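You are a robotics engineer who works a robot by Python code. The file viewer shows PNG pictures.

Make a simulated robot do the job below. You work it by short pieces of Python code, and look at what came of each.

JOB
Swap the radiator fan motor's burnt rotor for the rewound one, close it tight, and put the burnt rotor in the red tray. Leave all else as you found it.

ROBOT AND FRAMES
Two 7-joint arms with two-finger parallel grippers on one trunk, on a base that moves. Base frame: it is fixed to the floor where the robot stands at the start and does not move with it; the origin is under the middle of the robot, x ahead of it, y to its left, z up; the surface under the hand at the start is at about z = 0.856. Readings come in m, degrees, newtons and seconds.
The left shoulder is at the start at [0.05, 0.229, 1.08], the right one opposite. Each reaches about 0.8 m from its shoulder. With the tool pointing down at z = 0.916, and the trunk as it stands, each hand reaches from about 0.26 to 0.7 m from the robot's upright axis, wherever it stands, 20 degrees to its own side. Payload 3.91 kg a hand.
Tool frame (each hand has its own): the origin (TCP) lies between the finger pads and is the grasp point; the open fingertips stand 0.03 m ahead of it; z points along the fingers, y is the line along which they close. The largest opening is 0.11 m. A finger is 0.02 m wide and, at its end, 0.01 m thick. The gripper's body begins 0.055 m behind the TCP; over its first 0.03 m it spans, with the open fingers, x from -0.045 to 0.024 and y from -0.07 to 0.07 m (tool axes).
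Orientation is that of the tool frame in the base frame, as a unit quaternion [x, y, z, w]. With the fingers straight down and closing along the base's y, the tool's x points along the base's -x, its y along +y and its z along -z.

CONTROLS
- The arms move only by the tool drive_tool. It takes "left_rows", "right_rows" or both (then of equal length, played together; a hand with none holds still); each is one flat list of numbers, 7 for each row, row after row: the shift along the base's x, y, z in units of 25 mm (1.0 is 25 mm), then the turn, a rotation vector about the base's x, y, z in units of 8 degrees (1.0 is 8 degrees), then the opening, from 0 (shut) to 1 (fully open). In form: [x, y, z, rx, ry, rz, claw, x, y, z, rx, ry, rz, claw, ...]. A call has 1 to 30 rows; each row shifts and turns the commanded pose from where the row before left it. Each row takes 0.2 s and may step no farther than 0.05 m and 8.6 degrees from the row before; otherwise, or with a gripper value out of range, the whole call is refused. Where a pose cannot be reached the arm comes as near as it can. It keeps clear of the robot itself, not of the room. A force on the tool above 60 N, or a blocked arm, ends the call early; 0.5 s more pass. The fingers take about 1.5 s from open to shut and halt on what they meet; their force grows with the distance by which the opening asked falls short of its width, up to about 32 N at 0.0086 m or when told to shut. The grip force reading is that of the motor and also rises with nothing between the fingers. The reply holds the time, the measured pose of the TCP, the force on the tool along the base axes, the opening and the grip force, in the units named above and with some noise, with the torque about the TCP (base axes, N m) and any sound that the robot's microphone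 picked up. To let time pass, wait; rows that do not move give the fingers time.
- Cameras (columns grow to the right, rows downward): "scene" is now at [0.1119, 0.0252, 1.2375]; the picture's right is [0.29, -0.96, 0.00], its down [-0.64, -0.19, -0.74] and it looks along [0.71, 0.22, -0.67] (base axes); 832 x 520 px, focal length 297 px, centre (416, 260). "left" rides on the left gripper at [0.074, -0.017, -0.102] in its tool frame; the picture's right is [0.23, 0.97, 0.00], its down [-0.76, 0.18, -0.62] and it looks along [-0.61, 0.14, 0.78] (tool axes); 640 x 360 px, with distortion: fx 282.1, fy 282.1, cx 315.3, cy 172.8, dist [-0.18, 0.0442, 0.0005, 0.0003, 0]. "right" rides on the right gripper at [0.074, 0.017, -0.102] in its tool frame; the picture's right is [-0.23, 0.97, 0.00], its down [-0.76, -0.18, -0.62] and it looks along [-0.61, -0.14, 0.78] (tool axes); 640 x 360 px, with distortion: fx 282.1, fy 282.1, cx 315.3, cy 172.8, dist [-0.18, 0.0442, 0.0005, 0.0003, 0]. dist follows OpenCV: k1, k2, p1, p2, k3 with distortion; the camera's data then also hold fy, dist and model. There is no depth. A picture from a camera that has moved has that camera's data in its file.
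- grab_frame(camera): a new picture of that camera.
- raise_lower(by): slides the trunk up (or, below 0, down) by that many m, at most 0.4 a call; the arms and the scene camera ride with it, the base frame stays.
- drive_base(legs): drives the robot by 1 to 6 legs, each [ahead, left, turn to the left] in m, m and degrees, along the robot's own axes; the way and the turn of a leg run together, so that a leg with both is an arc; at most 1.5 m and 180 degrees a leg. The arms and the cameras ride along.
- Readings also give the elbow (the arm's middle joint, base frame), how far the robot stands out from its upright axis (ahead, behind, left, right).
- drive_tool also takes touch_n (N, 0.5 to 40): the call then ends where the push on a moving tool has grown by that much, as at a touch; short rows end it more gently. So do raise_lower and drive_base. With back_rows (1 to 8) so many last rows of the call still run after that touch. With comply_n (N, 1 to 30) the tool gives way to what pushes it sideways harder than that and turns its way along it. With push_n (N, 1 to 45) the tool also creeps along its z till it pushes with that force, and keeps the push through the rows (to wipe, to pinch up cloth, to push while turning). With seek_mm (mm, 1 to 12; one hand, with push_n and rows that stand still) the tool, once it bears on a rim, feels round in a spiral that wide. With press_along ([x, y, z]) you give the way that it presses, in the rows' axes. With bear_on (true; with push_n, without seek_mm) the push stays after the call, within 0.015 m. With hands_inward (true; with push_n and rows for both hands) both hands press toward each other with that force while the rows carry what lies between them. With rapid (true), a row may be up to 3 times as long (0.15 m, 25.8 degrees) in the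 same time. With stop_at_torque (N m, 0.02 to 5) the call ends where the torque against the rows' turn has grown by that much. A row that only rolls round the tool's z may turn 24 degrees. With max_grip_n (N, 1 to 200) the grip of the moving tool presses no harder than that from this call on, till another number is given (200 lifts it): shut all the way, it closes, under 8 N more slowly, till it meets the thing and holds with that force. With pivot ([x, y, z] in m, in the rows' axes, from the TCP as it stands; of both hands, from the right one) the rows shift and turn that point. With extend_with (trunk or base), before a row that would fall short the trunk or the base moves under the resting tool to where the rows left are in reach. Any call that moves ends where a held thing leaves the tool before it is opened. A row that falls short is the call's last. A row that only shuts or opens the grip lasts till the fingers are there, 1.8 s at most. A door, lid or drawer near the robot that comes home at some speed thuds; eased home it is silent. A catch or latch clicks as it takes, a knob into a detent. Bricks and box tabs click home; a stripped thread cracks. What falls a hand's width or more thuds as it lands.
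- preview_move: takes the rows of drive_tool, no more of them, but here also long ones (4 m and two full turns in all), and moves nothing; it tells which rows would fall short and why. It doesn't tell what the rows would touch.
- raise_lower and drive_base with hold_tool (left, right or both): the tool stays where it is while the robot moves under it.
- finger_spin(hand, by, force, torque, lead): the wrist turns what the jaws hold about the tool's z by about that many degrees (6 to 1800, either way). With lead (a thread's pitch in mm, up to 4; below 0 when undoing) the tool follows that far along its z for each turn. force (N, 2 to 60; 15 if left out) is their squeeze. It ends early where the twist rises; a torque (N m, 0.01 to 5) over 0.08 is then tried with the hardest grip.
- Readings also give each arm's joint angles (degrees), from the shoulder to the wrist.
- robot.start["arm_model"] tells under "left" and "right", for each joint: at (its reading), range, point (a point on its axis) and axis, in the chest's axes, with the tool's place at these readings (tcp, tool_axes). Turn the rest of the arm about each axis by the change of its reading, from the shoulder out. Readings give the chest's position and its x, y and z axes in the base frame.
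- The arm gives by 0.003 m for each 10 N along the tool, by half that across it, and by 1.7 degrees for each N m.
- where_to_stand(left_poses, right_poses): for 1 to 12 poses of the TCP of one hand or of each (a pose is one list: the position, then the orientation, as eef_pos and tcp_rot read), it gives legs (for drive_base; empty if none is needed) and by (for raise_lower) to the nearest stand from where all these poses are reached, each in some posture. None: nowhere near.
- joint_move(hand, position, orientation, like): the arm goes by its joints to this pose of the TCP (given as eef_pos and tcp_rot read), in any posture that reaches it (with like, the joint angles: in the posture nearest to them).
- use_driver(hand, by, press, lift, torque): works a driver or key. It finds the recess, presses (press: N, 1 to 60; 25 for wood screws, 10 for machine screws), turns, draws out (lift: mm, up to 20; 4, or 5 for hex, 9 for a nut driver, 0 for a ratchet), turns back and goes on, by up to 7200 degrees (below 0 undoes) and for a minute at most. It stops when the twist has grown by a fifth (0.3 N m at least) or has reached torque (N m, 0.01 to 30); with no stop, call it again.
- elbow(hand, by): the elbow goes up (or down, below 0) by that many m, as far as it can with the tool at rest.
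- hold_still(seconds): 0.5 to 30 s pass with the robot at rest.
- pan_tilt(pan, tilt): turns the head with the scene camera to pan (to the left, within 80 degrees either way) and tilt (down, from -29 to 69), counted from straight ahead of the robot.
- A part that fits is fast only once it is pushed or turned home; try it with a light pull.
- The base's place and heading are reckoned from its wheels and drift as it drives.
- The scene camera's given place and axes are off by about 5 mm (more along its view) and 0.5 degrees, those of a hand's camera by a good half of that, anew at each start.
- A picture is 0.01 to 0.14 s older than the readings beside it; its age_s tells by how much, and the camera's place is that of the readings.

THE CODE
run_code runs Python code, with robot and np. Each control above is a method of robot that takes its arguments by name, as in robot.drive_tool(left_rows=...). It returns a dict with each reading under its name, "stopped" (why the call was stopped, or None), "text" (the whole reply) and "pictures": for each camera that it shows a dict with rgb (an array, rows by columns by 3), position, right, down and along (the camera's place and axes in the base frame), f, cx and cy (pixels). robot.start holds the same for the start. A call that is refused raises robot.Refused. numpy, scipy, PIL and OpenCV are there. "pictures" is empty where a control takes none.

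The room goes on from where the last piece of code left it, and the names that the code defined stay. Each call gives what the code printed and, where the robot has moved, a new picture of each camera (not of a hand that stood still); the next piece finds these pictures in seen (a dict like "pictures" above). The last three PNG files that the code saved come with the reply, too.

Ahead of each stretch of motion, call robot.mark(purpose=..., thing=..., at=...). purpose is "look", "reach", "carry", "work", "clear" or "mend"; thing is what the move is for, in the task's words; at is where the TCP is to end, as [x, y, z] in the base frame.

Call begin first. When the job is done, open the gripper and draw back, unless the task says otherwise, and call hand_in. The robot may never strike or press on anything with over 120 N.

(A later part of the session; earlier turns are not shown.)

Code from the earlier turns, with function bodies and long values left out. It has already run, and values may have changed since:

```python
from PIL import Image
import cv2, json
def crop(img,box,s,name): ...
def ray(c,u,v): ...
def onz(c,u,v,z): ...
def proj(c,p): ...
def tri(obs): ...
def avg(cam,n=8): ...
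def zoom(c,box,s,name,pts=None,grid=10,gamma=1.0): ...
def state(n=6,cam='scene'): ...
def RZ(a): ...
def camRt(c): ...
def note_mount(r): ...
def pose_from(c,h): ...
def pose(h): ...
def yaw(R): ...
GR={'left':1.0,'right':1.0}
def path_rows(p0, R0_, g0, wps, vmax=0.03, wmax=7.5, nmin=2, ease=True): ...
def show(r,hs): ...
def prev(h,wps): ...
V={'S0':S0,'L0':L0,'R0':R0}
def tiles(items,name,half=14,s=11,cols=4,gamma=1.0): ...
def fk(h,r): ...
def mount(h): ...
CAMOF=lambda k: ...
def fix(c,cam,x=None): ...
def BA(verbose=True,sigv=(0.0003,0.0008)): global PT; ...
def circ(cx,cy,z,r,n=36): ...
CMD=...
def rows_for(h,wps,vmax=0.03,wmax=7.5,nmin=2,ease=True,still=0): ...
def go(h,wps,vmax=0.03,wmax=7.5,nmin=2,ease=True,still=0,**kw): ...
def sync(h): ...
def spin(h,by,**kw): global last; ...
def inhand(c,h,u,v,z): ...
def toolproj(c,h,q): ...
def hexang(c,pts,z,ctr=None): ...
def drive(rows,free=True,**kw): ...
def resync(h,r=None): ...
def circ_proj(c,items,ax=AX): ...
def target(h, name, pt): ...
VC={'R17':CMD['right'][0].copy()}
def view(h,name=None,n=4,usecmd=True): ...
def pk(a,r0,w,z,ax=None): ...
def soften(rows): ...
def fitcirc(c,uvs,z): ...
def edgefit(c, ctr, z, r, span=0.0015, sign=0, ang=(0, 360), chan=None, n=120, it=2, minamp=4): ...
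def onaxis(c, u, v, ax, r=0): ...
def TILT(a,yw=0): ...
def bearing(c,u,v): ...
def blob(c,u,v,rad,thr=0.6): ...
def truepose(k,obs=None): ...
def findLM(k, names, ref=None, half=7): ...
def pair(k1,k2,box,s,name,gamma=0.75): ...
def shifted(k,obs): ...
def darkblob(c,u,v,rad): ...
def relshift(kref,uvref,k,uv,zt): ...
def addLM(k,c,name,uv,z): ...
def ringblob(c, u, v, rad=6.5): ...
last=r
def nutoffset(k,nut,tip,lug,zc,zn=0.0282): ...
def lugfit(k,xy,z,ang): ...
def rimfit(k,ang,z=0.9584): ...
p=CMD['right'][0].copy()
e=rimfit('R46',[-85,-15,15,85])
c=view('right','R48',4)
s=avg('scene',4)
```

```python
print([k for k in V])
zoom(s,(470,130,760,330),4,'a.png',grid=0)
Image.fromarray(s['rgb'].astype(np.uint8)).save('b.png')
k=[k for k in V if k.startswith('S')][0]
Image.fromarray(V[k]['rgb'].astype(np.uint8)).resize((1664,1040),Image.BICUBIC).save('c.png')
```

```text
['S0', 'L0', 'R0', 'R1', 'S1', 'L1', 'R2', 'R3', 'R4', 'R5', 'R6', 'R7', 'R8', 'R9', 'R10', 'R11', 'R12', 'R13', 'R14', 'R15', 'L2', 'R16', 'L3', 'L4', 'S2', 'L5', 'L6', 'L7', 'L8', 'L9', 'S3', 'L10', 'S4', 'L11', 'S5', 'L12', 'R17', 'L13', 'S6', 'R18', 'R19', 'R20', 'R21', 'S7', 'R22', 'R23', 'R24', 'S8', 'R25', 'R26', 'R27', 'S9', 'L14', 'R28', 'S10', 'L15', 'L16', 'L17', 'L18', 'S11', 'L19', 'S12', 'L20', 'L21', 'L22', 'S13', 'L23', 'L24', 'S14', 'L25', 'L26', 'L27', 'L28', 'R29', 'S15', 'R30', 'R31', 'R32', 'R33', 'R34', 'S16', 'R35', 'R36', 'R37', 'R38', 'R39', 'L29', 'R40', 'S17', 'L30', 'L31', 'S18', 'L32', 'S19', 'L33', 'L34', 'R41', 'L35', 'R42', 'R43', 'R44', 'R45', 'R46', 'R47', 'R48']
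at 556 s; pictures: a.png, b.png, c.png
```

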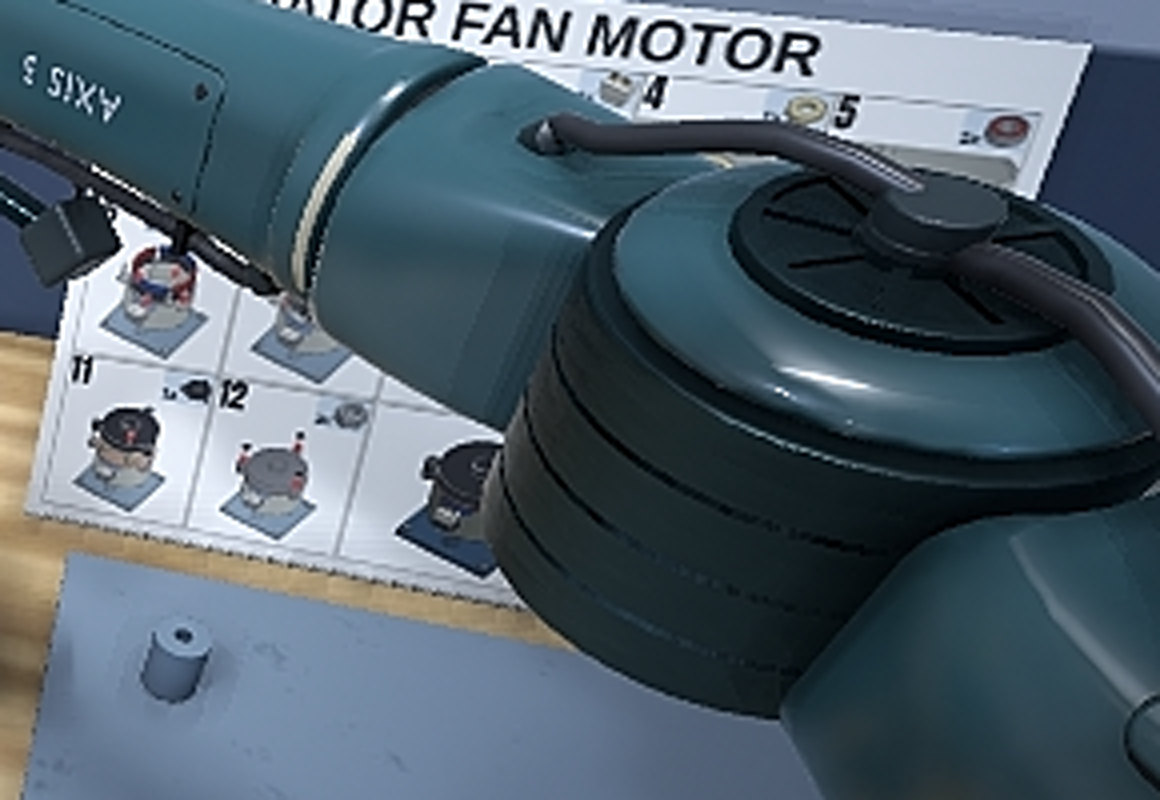

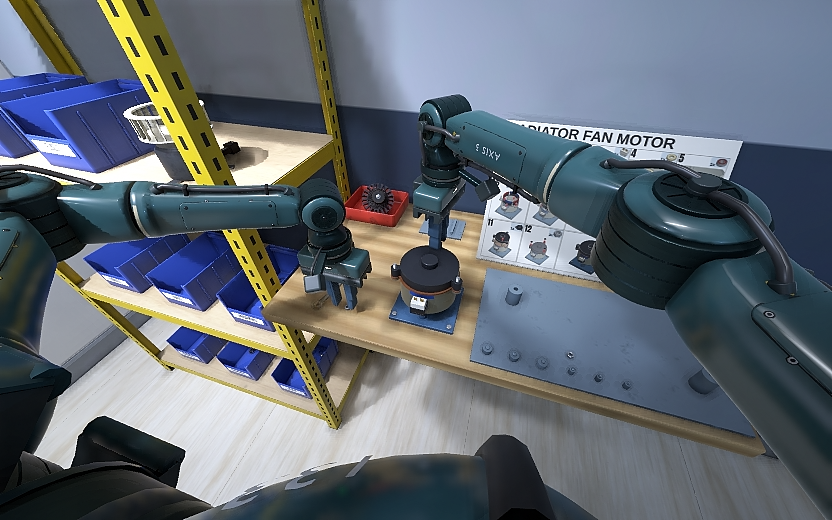

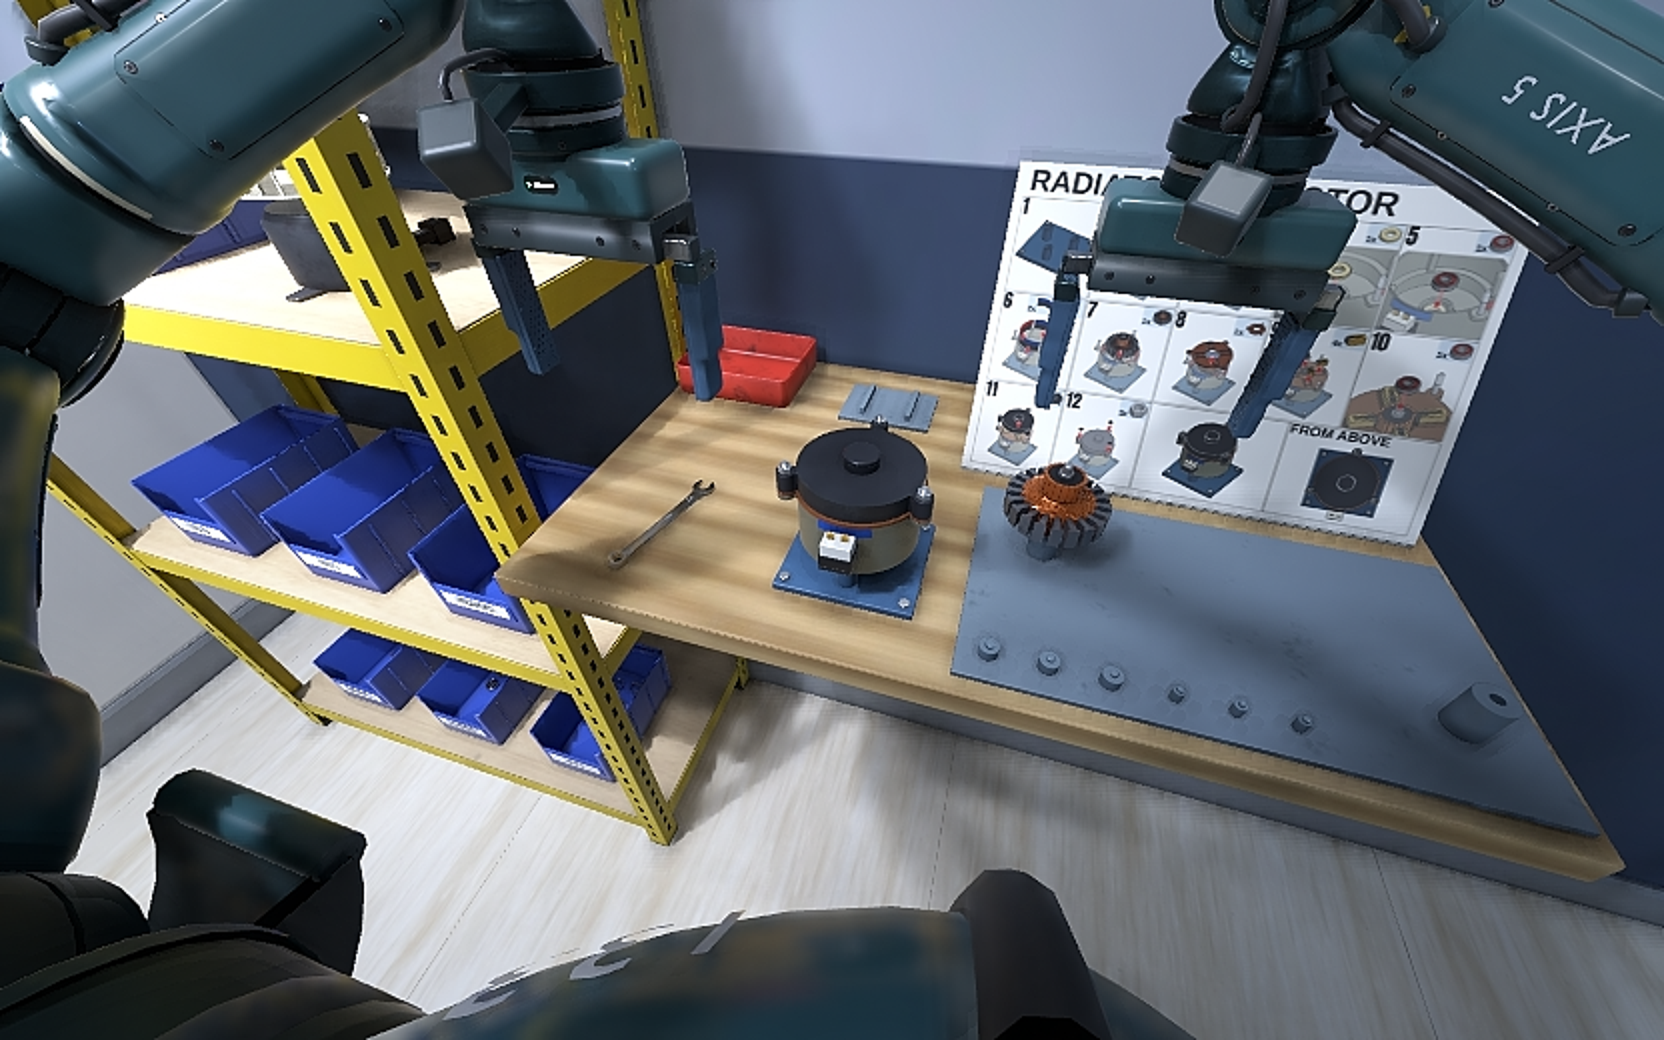

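```python
robot.mark(purpose='work',thing='back cover nut',at=[0.544,0.1107,0.989])
r=spin('right',420,force=15,lead=1.0,torque=0.35)
print(r['text'])
c=view('right','R49',4)
zoom(c,(255,60,385,170),7,'a.png',gamma=0.7)
```

```text
t=579.6 stop=it turns too hard, or the strokes slip, at about 0.23 N m | right p=[0.5431, 0.1107, 0.9894] ypr=[87.1 -0.4  0.2] F=[0.4, 0.3, 0.2] T=[0.02, -0.02, 0.01] gap=0.0172 gf=0.0
   >> fingers rolled: 141.0 / strokes: 3 / stopped: it turns too hard, or the strokes slip, at about 0.23 N m
   cam [0.5445 0.1123 0.9891] [87.25 -0.4   0.4 ] [94.9, -19.4, -95.3, 30.9, -81.8, 89.9, 142.9]
clock: 579.6
left_eef_pos: [0.4228, 0.2609, 0.8969]
left_tcp_rot: [0.0, 1.0, 0.001, -0.001]
left_ft_force: [0.4, 0.5, -0.2]
left_mean force: [-0.19, 0.08, 0.3]
left_torque: [-0.04, 0.02, 0.01]
left_finger_gap: 0.0219
left_finger_force: 0.0
left_joint angles: [88.4, 58.3, -100.3, 110.4, 85.2, -79.6, 52.6]
left_elbow: [0.2309, 0.4788, 1.1423]
right_eef_pos: [0.5431, 0.1107, 0.9894]
right_tcp_rot: [-0.689, 0.725, -0.001, 0.004]
right_ft_force: [0.4, 0.3, 0.2]
right_mean force: [0.05, -0.13, -0.22]
right_torque: [0.02, -0.02, 0.01]
right_finger_gap: 0.0172
right_finger_force: 0.0
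right_joint angles: [94.9, -19.4, -95.3, 30.9, -81.8, 89.9, 142.9]
right_elbow: [0.3361, -0.1071, 1.1751]
trunk travel left (down, up): [-0.371, 0.132]
robot x, y, heading: [-0.0008, 0.0034, -0.0]
stands out: [0.6, 0.295, 0.548, 0.295]
chest position: [0.0004, 0.0002, 1.1514]
chest axes: [[1.0, 0.0, 0.0], [0.0, 1.0, 0.0], [0.0, 0.0, 1.0]]
head pan, tilt: [16.9, 41.9]
fingers rolled: 141.0
strokes: 3
stopped: it turns too hard, or the strokes slip, at about 0.23 N m
at 580 s; pictures: scene, right, a.png
```

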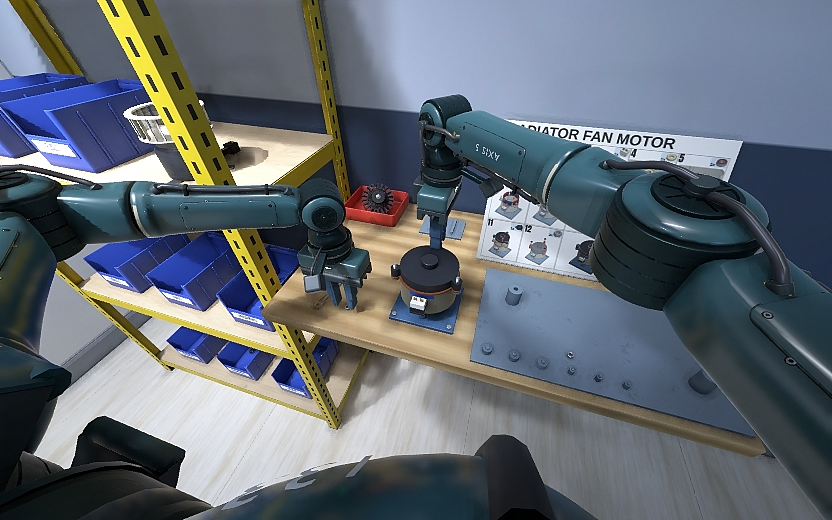

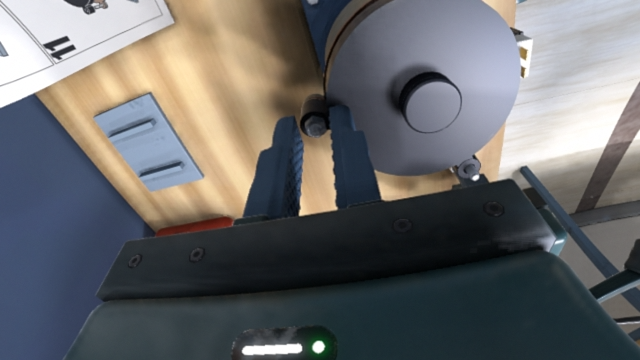

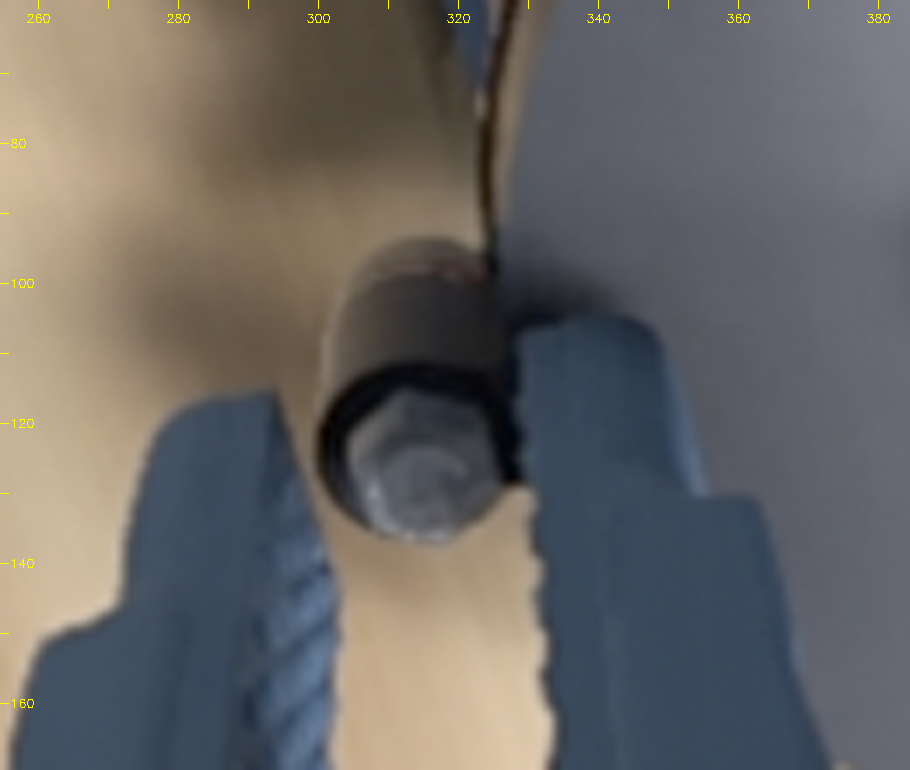

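```python
c=view('left','L36',4)
Image.fromarray(c['rgb'].astype(np.uint8)).resize((1280,720),Image.BICUBIC).save('a.png')
ims=[V[k]['rgb'].astype(np.uint8) for k in ('L0','L1','L2','L3','L4','L5')]
Image.fromarray(np.vstack([np.hstack(ims[:2]),np.hstack(ims[2:4]),np.hstack(ims[4:])])).save('b.png')
ims=[cv2.resize(V[k]['rgb'][70:160,270:360].astype(np.uint8),None,fx=3.5,fy=3.5,interpolation=cv2.INTER_CUBIC) for k in ['R%d'%i for i in range(2,17)]+['R49']]
for i,im in enumerate(ims): cv2.putText(im,'R%d'%(i+2),(5,20),0,0.6,(255,255,0),1)
Image.fromarray(np.vstack([np.hstack(ims[i*4:i*4+4]) for i in range(4)])).save('c.png')
for k in ['R%d'%i for i in range(2,17)]+['R49']:
    p,R=pose_from(V[k],'right');print(k,p,np.round(yaw(R),1))
```

```text
R2 [0.4582 0.0534 0.9961] [-2.4 -0.4 -0.3]
R3 [0.459  0.058  0.9884] [-3.  -0.1  0.3]
R4 [0.4584 0.0553 0.989 ] [-2.4 -0.1  0.3]
R5 [0.4585 0.0549 0.99  ] [16.8 -0.2  0.1]
R6 [0.4567 0.0548 0.9907] [38.2  0.4  0.7]
R7 [0.4565 0.0548 0.9972] [38.8  0.5  0.7]
R8 [ 0.4412 -0.151   0.8973] [ 0.4 -0.   0.9]
R9 [ 0.4396 -0.1503  0.8865] [ 0.3 -0.   0.8]
R10 [ 0.44   -0.1504  0.8862] [ 0.3 -0.1  0.8]
R11 [0.5421 0.1104 1.0024] [ 0.5 -0.1  0.8]
R12 [0.545  0.1097 0.9892] [0.  0.3 0.1]
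R13 [0.5448 0.1115 0.9911] [38.6 -0.6  0.6]
R14 [0.5439 0.1104 0.9974] [18.8 -0.7  0.6]
R15 [ 0.4398 -0.1918  0.8864] [-0.  -0.   0.1]
R16 [ 0.4395 -0.1909  0.8863] [-0.  -0.   0.1]
R49 [0.5439 0.1111 0.9894] [87.3 -0.4  0.4]
at 580 s; pictures: a.png, b.png, c.png
```

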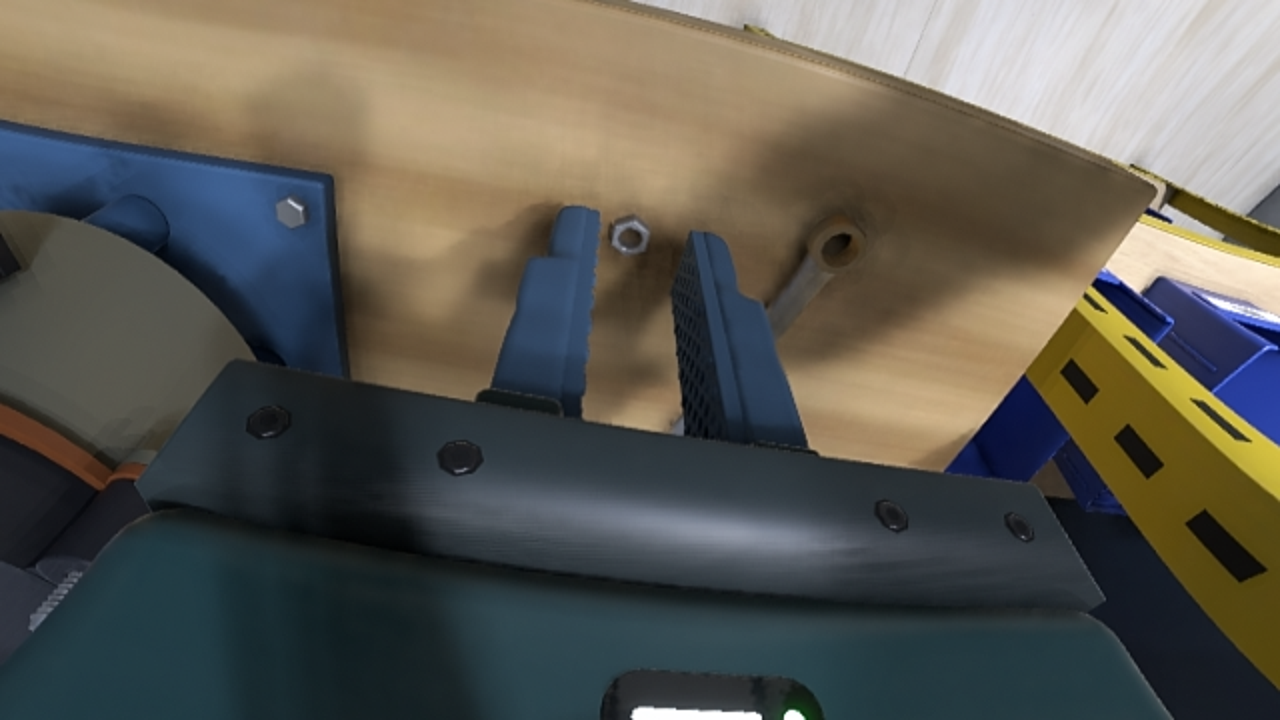

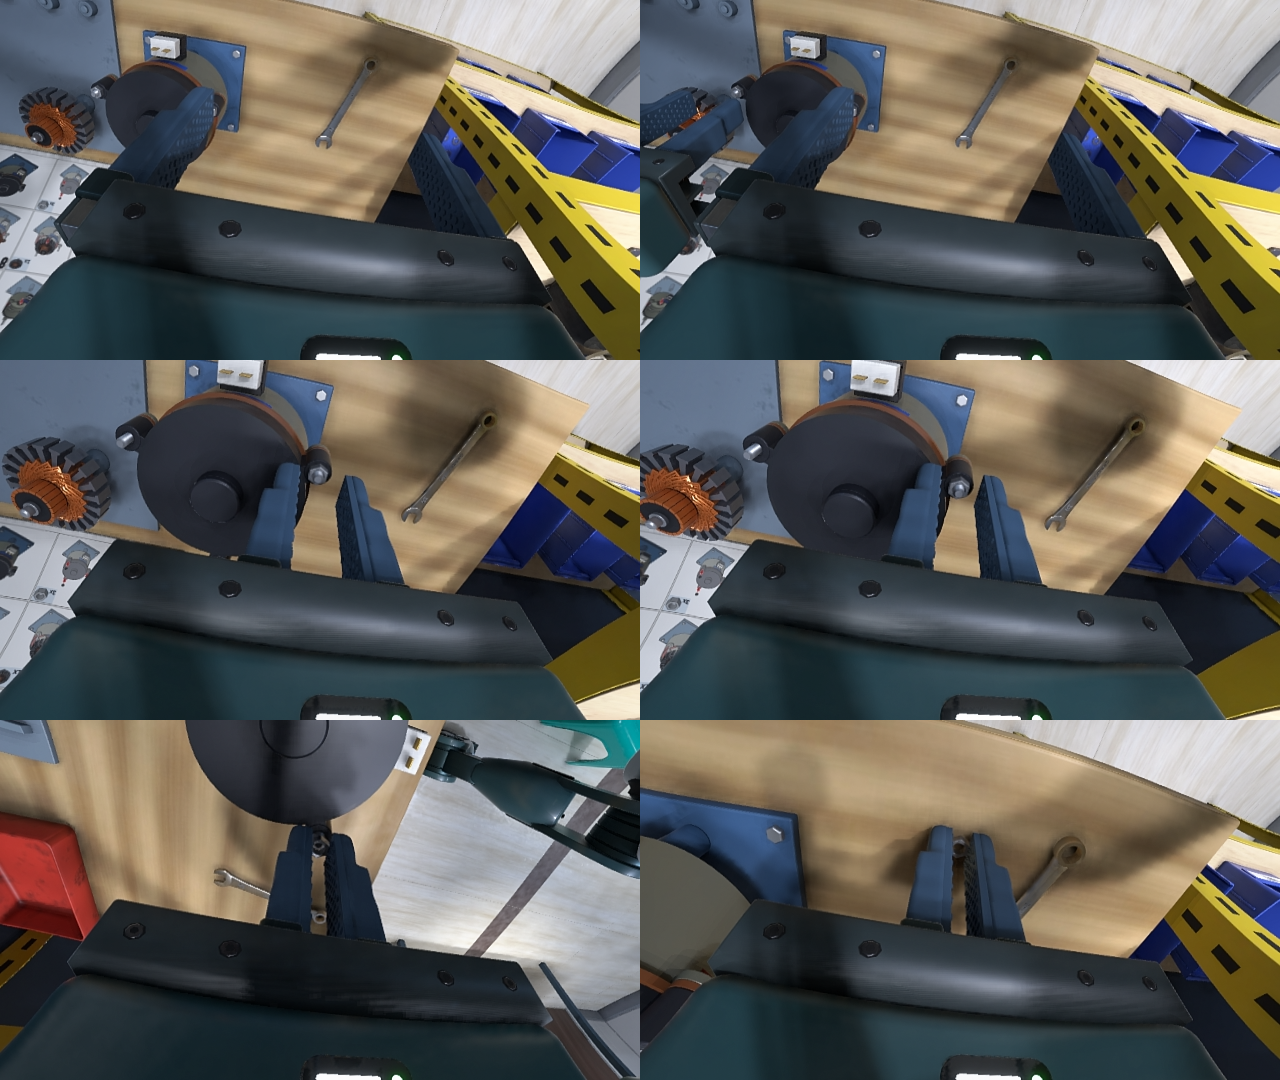

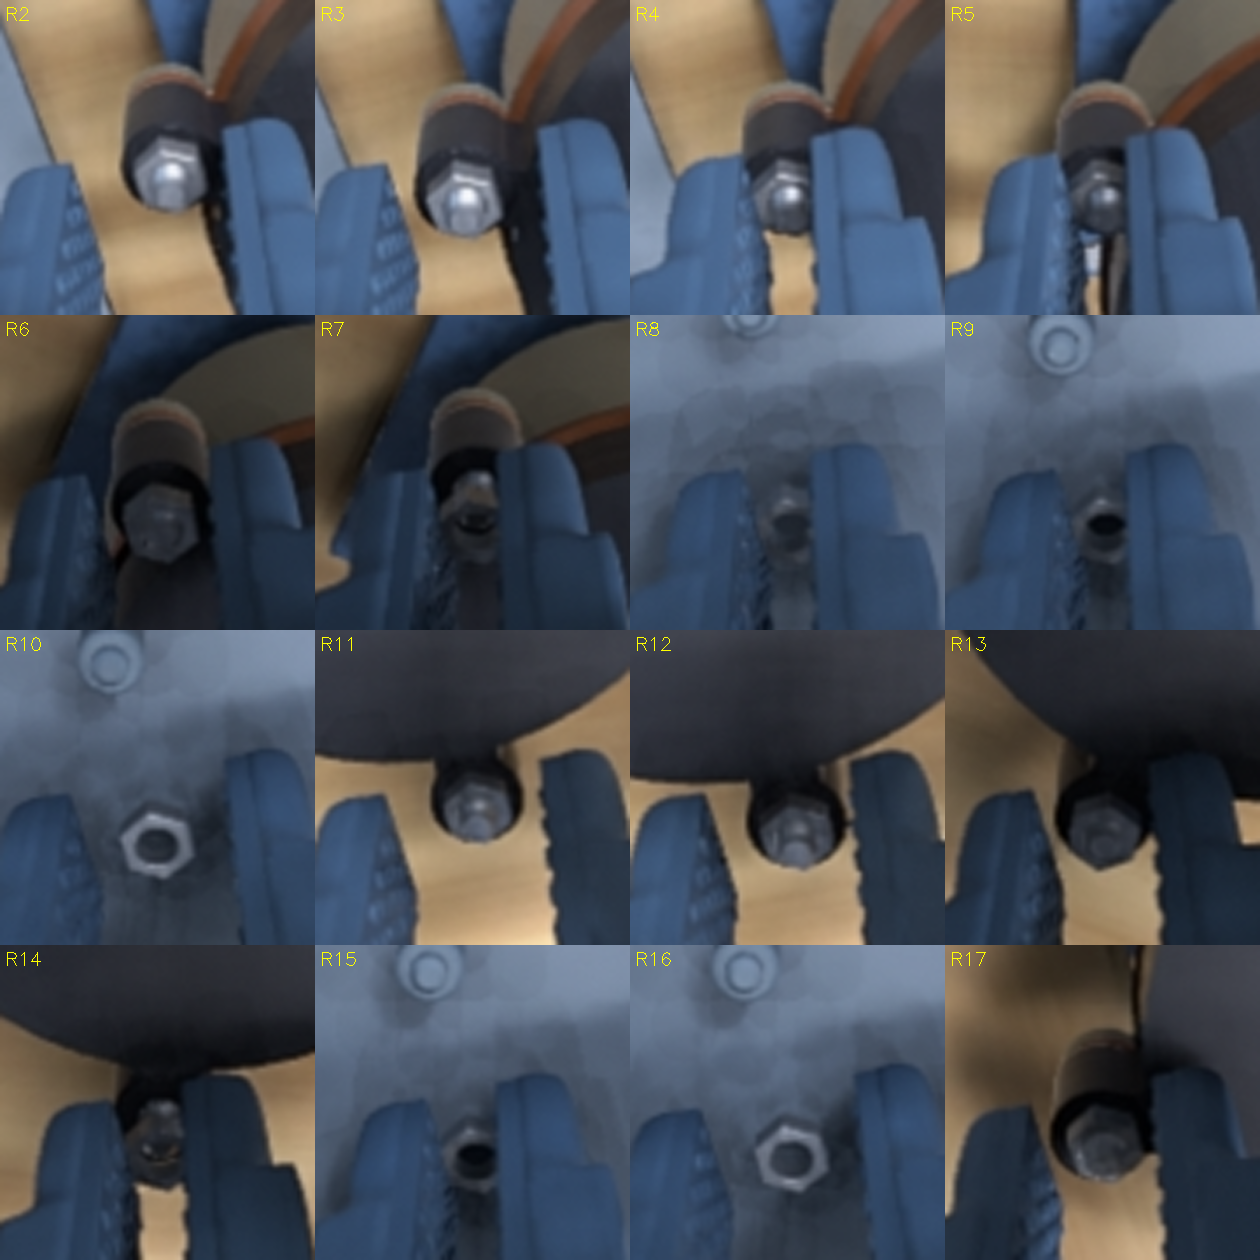

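```python
pair('L6','L36',(290,95,345,150),9,'a.png')
for k in ('L5','L6','L35','L36'):
    p,R=pose_from(V[k],'left');print(k,p,np.round(yaw(R),2),VC.get(k))
```

```text
L5 [0.4258 0.2577 0.8824] [0.13 0.09 0.08] None
L6 [0.4254 0.2596 0.881 ] [ 0.2  -0.09 -0.03] None
L35 [0.4236 0.2601 0.8966] [ 0.11  0.13 -0.04] [0.4243 0.2598 0.8968]
L36 [0.4229 0.2603 0.8964] [ 0.16  0.1  -0.05] [0.4229 0.2603 0.8955]
at 580 s; pictures: a.png
```

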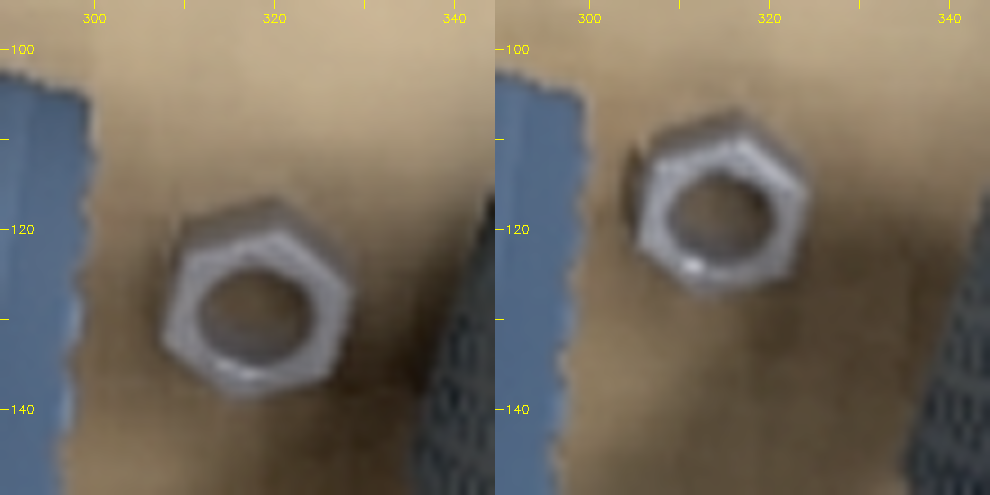

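```python
cL=fix(V['L36'],'left');pL,RL=pose_from(V['L36'],'left')
c6=fix(V['L6'],'left');p6,R6=pose_from(V['L6'],'left')
n6=onz(c6,318.1,129.4,0.857);n36=onz(cL,314.7,118.6,0.857)
print(n6,n6-p6,n36,n36-pL)
c5=fix(V['L35'],'left');print(onz(c5,314.6,119.9,0.857))
GR['right']=0.0172/0.11
resync('right',last)
print(CMD['right'][0],yaw(CMD['right'][1]))
def wpsR():
    p=CMD['right'][0]
    return [(p+[0,0,0.02],RZ(88),0.2),((0.535,0.07,1.025),RZ(140),0.2),((0.50,-0.03,1.02),RZ(215),0.2),((0.455,-0.125,0.975),RZ(295),0.2),((0.4396,-0.1503,0.925),RZ(350),0.2),((0.4396,-0.1503,0.902),RZ(360),0.2)]
rows=rows_for('right',wpsR(),vmax=0.02,wmax=8.0)
print(len(rows))
```

```text
[0.4244 0.2591 0.857 ] [-0.0009 -0.0006 -0.024 ] [0.4242 0.2585 0.857 ] [ 0.0013 -0.0018 -0.0394]
[0.4257 0.2585 0.857 ]
[0.5438 0.1115 0.9892] [87.2528 -0.4047  0.3977]
36
at 580 s; pictures: none, as the robot has not moved
```

```python
p=CMD['right'][0].copy()
robot.mark(purpose='clear',thing='back cover nut',at=[float(p[0]),float(p[1]),1.012])
go('right',[(p+[0,0,0.022],RZ(90),0.2)],vmax=0.009)
c=view('right','R50',3)
zoom(c,(270,60,360,150),9,'a.png',gamma=0.7)
w=[((0.535,0.07,1.025),RZ(140),0.2),((0.50,-0.03,1.02),RZ(215),0.2),((0.455,-0.125,0.975),RZ(295),0.2),((0.4396,-0.1503,0.925),RZ(350),0.2),((0.4396,-0.1503,0.902),RZ(360),0.2)]
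prev('right',w)
```

```text
t=580.9 stop=None | right p=[0.5437, 0.1112, 1.0108] ypr=[89.8  0.1  0.2] F=[-0.9, -0.2, 0.4] T=[0.0, -0.02, 0.03] gap=0.0212 gf=0.0
   >> right joints allow a turn about the tool's z of: [30.0, -310.0]
   cam right [0.5441 0.1122 1.0117] [89.89  0.15  0.25] cmd [0.5438 0.1115 1.0112] [90.  0. -0.] err mm [0.2 0.7 0.5] q [96.9, -20.7, -94.2, 27.8, -80.9, 92.6, 138.6]
every row is in reach
at 581 s; pictures: scene, right, a.png
```

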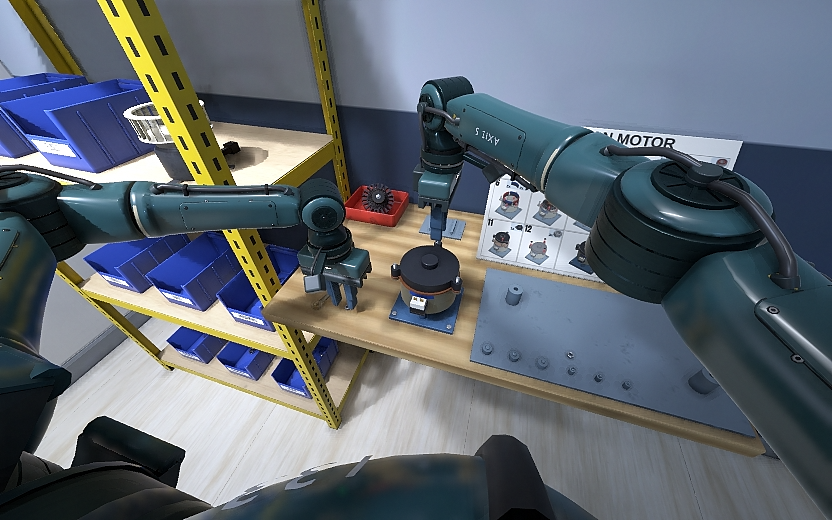

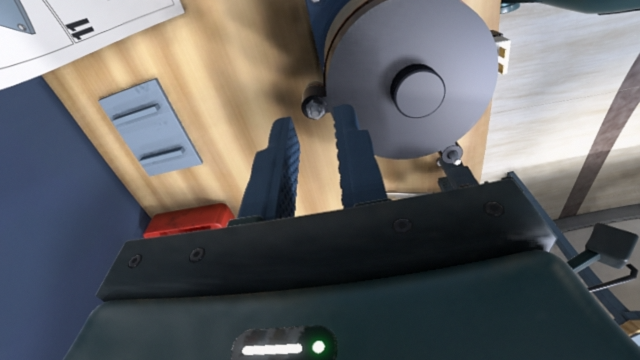

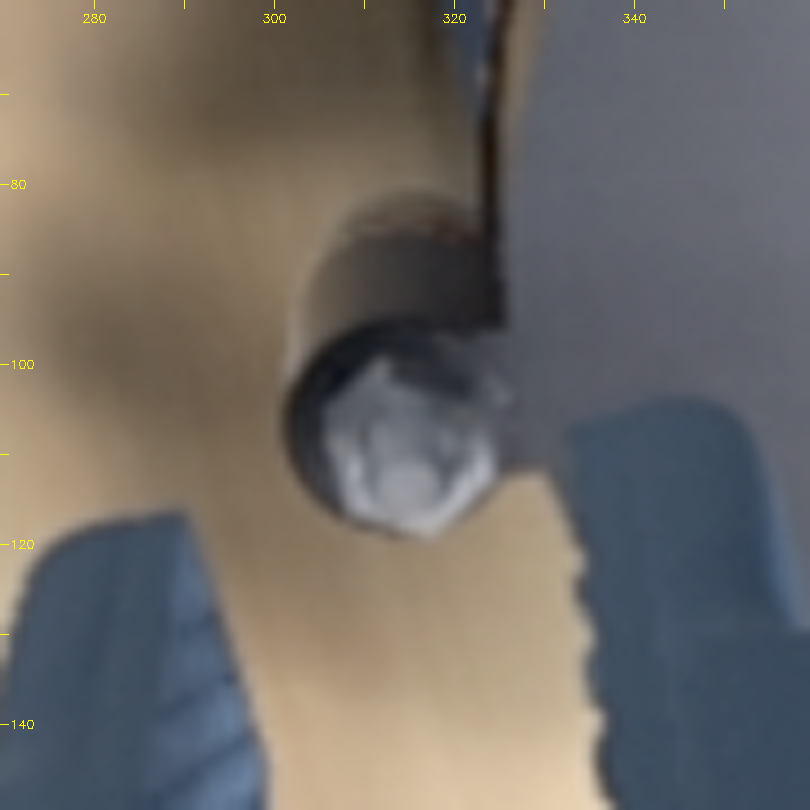

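```python
robot.mark(purpose='reach',thing='front-right cover nut',at=[0.4396,-0.1503,0.887])
go('right',w,vmax=0.02,wmax=8.2)
c=view('right','R51',4)
pl=CMD['left'][0]+[0.0018,-0.0013,0]
robot.mark(purpose='reach',thing='left cover nut',at=[float(pl[0]),float(pl[1]),0.882])
go('left',[((pl[0],pl[1],0.889),RZ(0),0.17),((pl[0],pl[1],0.8822),RZ(0),0.15)],vmax=0.005,touch_n=4)
view('left','L37',4)
pair('L6','L37',(290,100,345,155),9,'a.png')
pair('R10','R51',(290,95,345,150),9,'b.png')
```

```text
t=587.2 stop=None | right p=[0.4454, -0.1438, 0.9418] ypr=[-28.2  -0.1   0.2] F=[1.1, -0.1, 0.6] T=[-0.02, 0.02, 0.01] gap=0.0212 gf=0.0
   >> right joints allow a turn about the tool's z of: [250.0, -80.0]
   cam right [ 0.4455 -0.1428  0.9423] [-28.34  -0.15   0.25] cmd [ 0.4447 -0.1419  0.9416] [-28.23   0.    -0.  ] err mm [ 0.8 -0.8  0.8] q [88.6, 38.9, -92.1, 104.6, -91.8, 87.2, -86.0]
t=588.4 stop=None | right p=[0.4387, -0.1503, 0.9027] ypr=[-0.1  0.  -0.1] F=[0.1, -0.2, -0.7] T=[-0.03, 0.0, -0.02] gap=0.0212 gf=0.1
   >> right joints allow a turn about the tool's z of: [290.0, -50.0]
   cam right [ 0.441  -0.1502  0.903 ] [-0.11 -0.06 -0.12] cmd [ 0.4396 -0.1503  0.902 ] [ 0.  0. -0.] err mm [1.4 0.1 1. ] q [84.8, 40.2, -94.7, 105.3, -96.1, 83.4, -114.3]
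t=589.7 stop=None | left p=[0.4248, 0.2601, 0.8814] ypr=[0.1 0.1 0.1] F=[-0.4, 0.4, -0.4] T=[0.01, 0.03, -0.06] gap=0.0171 gf=0.0
   >> left joints allow a turn about the tool's z of: [220.0, -120.0]
   cam left [0.4242 0.2578 0.8838] [-0.    0.1  -0.03] cmd [0.4247 0.259  0.8822] [ 0.  0. -0.] err mm [-0.5 -1.2  1.6] q [86.6, 57.5, -100.9, 109.4, 83.7, -77.8, 52.9]
at 590 s; pictures: scene, right, left, a.png, b.png
```

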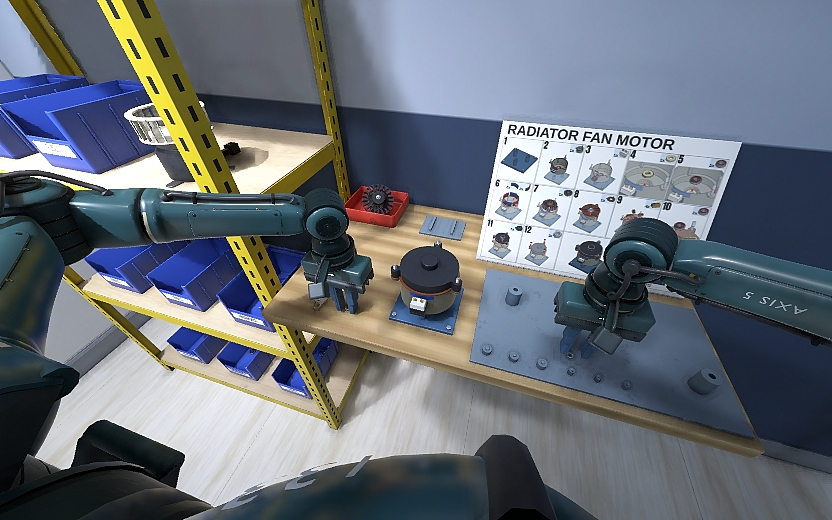

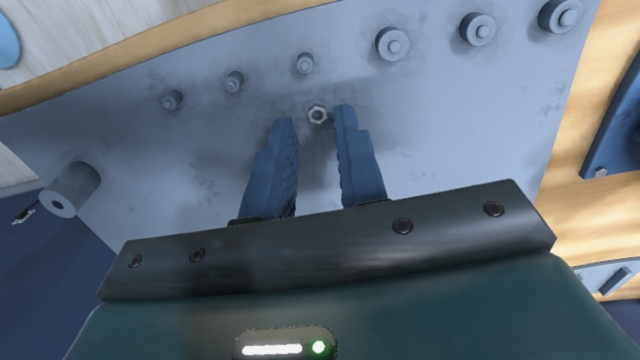

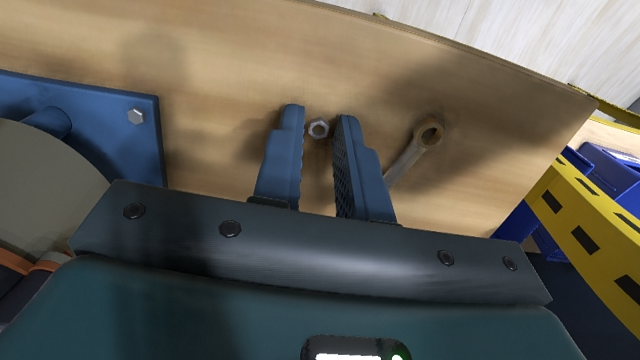

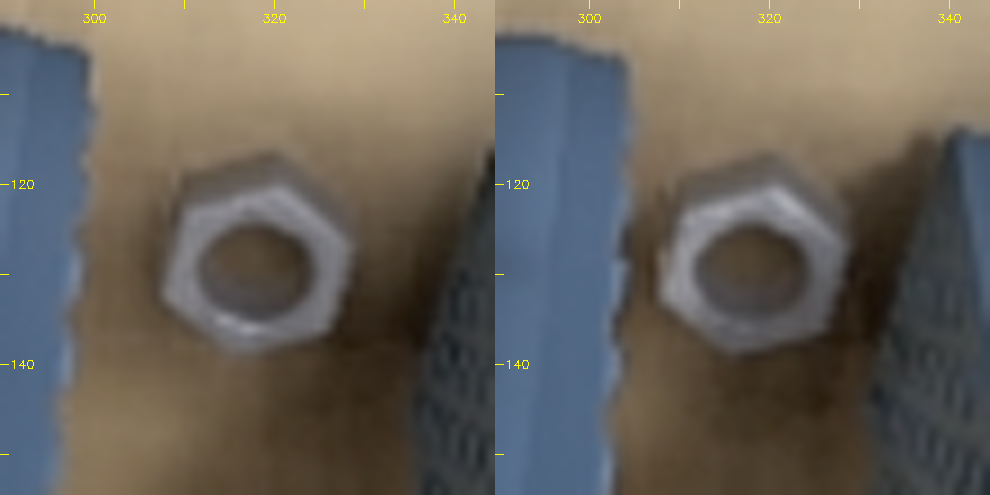

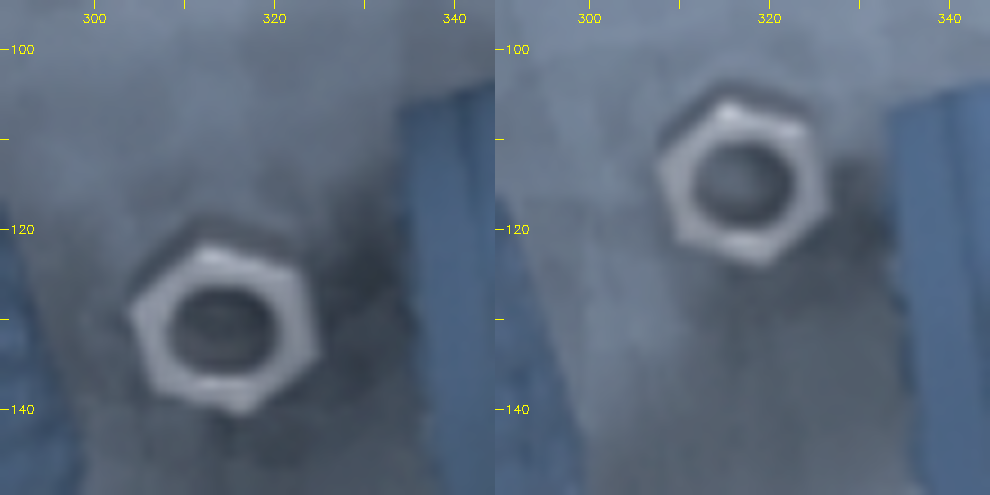

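```python
p=CMD['left'][0].copy()
drive({'left':[[0,0,0,0,0,0,0]]},free=False,max_grip_n=20)
view('left','L38',3)
if 0.007<last['left_finger_gap']<0.0115:
    robot.mark(purpose='carry',thing='left cover nut',at=[0.4575,0.1655,0.995])
    go('left',[(p+[0,0,0.03],RZ(0),0),((0.432,0.24,0.99),RZ(0),0),((0.446,0.20,1.021),RZ(0),0),((0.4565,0.170,1.021),RZ(0),0),((0.4575,0.1655,1.014),RZ(0),0)],vmax=0.022)
    view('left','L39',5)
    pair('L38','L39',(288,85,348,145),8,'a.png')
    zoom(V['L39'],(288,85,348,145),14,'b.png',gamma=0.6)
```

```text
t=590.5 stop=None | left p=[0.4248, 0.2601, 0.8814] ypr=[0.1 0.1 0.1] F=[0.3, 0.3, -0.2] T=[0.01, -0.05, -0.03] gap=0.0094 gf=18.9
   >> left joints allow a turn about the tool's z of: [220.0, -120.0]
   cam left [0.4243 0.2577 0.8838] [ 0.    0.1  -0.02] cmd [0.4246 0.2589 0.8824] [ 0.  0. -0.] err mm [-0.3 -1.3  1.4] q [86.6, 57.5, -100.9, 109.4, 83.6, -77.8, 52.9]
t=593.0 stop=None | left p=[0.4586, 0.1665, 1.0147] ypr=[0.1 0.1 0.2] F=[0.5, -0.5, 0.1] T=[-0.01, -0.04, 0.01] gap=0.0093 gf=19.0
   >> left joints allow a turn about the tool's z of: [230.0, -110.0]
   cam left [0.4582 0.1641 1.0171] [0.16 0.11 0.03] cmd [0.4575 0.1655 1.014 ] [ 0.  0. -0.] err mm [ 0.7 -1.4  3.1] q [99.0, 40.8, -92.1, 101.5, 97.5, -92.6, 60.8]
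at 593 s; pictures: scene, left, a.png, b.png
```

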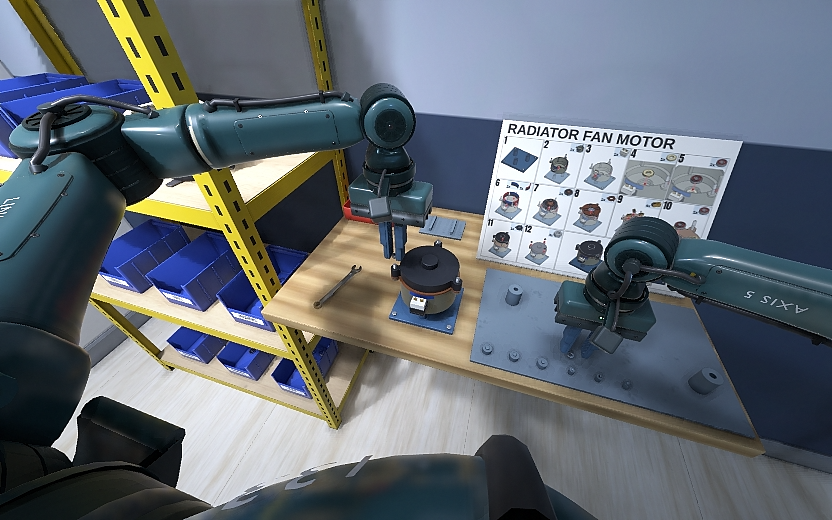

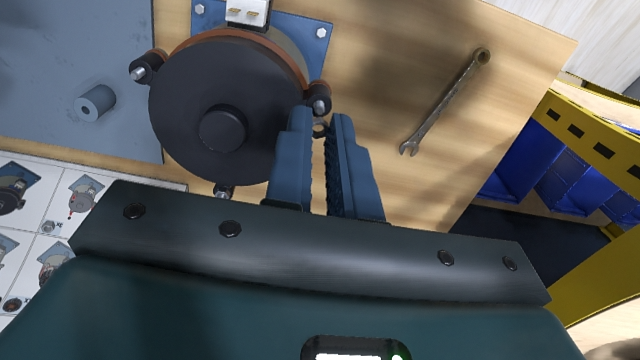

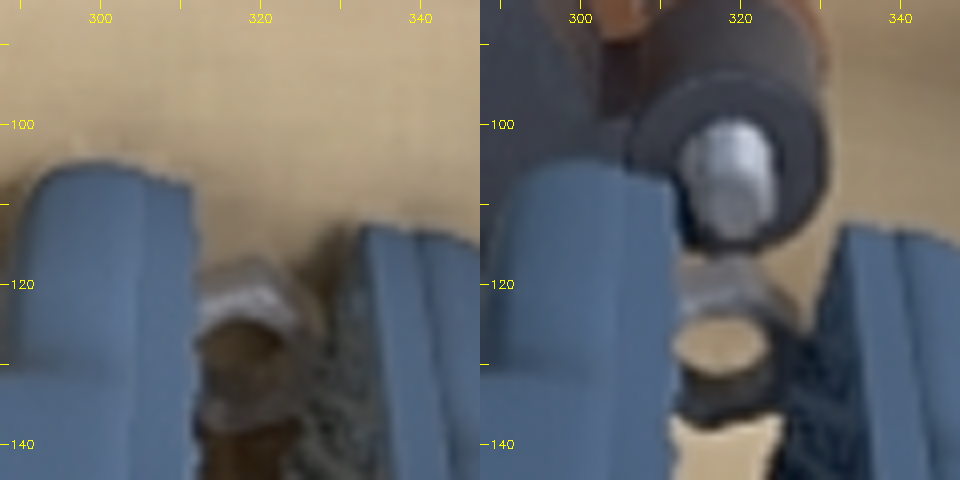

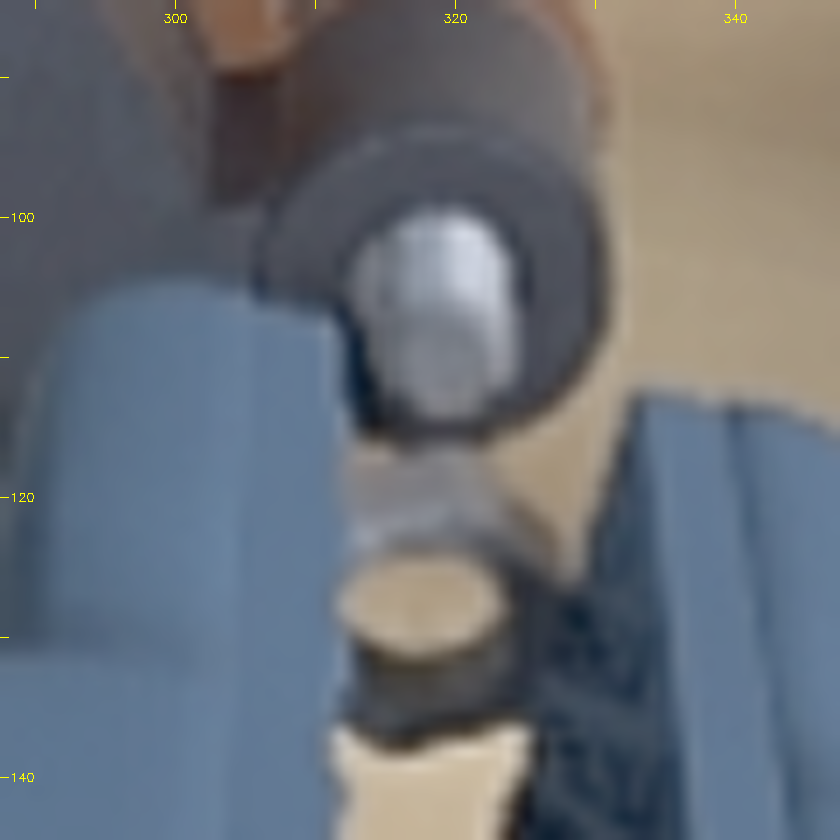

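```python
for zc in (0.9584,0.9597,0.961):
    d=nutoffset('L39',(317.6,127.6),(319.2,110.5),(318.4,104.8),zc,zn=0.0278)
print(CMD['left'][0])
```

```text
tcp [0.4581 0.1654 1.0153] nut [0.4582 0.1649 0.9875] tip [0.4588 0.1662 0.9657] lug [0.4586 0.1657 0.9584]
shift [  0.5075   1.0877 -25.4063]
tcp [0.4581 0.1654 1.0153] nut [0.4582 0.1649 0.9875] tip [0.4581 0.166  0.967 ] lug [0.458  0.1656 0.9597]
shift [ -0.0868   0.9264 -24.1063]
tcp [0.4581 0.1654 1.0153] nut [0.4582 0.1649 0.9875] tip [0.4575 0.1658 0.9683] lug [0.4575 0.1654 0.961 ]
shift [ -0.6811   0.7652 -22.8063]
[0.4578 0.1654 1.0146]
at 593 s; pictures: none, as the robot has not moved
```

```python
p=CMD['left'][0]+[0.0,0.0009,0]
go('left',[((p[0],p[1],1.001),RZ(0),0)],vmax=0.005,touch_n=3)
view('left','L40',5)
zoom(V['L40'],(288,90,348,150),14,'b.png',gamma=0.6)
```

```text
t=594.2 stop=None | left p=[0.4585, 0.167, 0.9997] ypr=[0.1 0.1 0.1] F=[0.2, 0.0, -1.1] T=[0.01, -0.02, 0.01] gap=0.0093 gf=18.7
   >> left joints allow a turn about the tool's z of: [230.0, -110.0]
   cam left [0.4587 0.1663 1.001 ] [0.12 0.09 0.04] cmd [0.4578 0.1663 1.001 ] [ 0.  0. -0.] err mm [ 0.9 -0.  -0. ] q [97.4, 41.2, -92.7, 101.9, 96.0, -91.2, 60.7]
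at 594 s; pictures: scene, left, b.png
```

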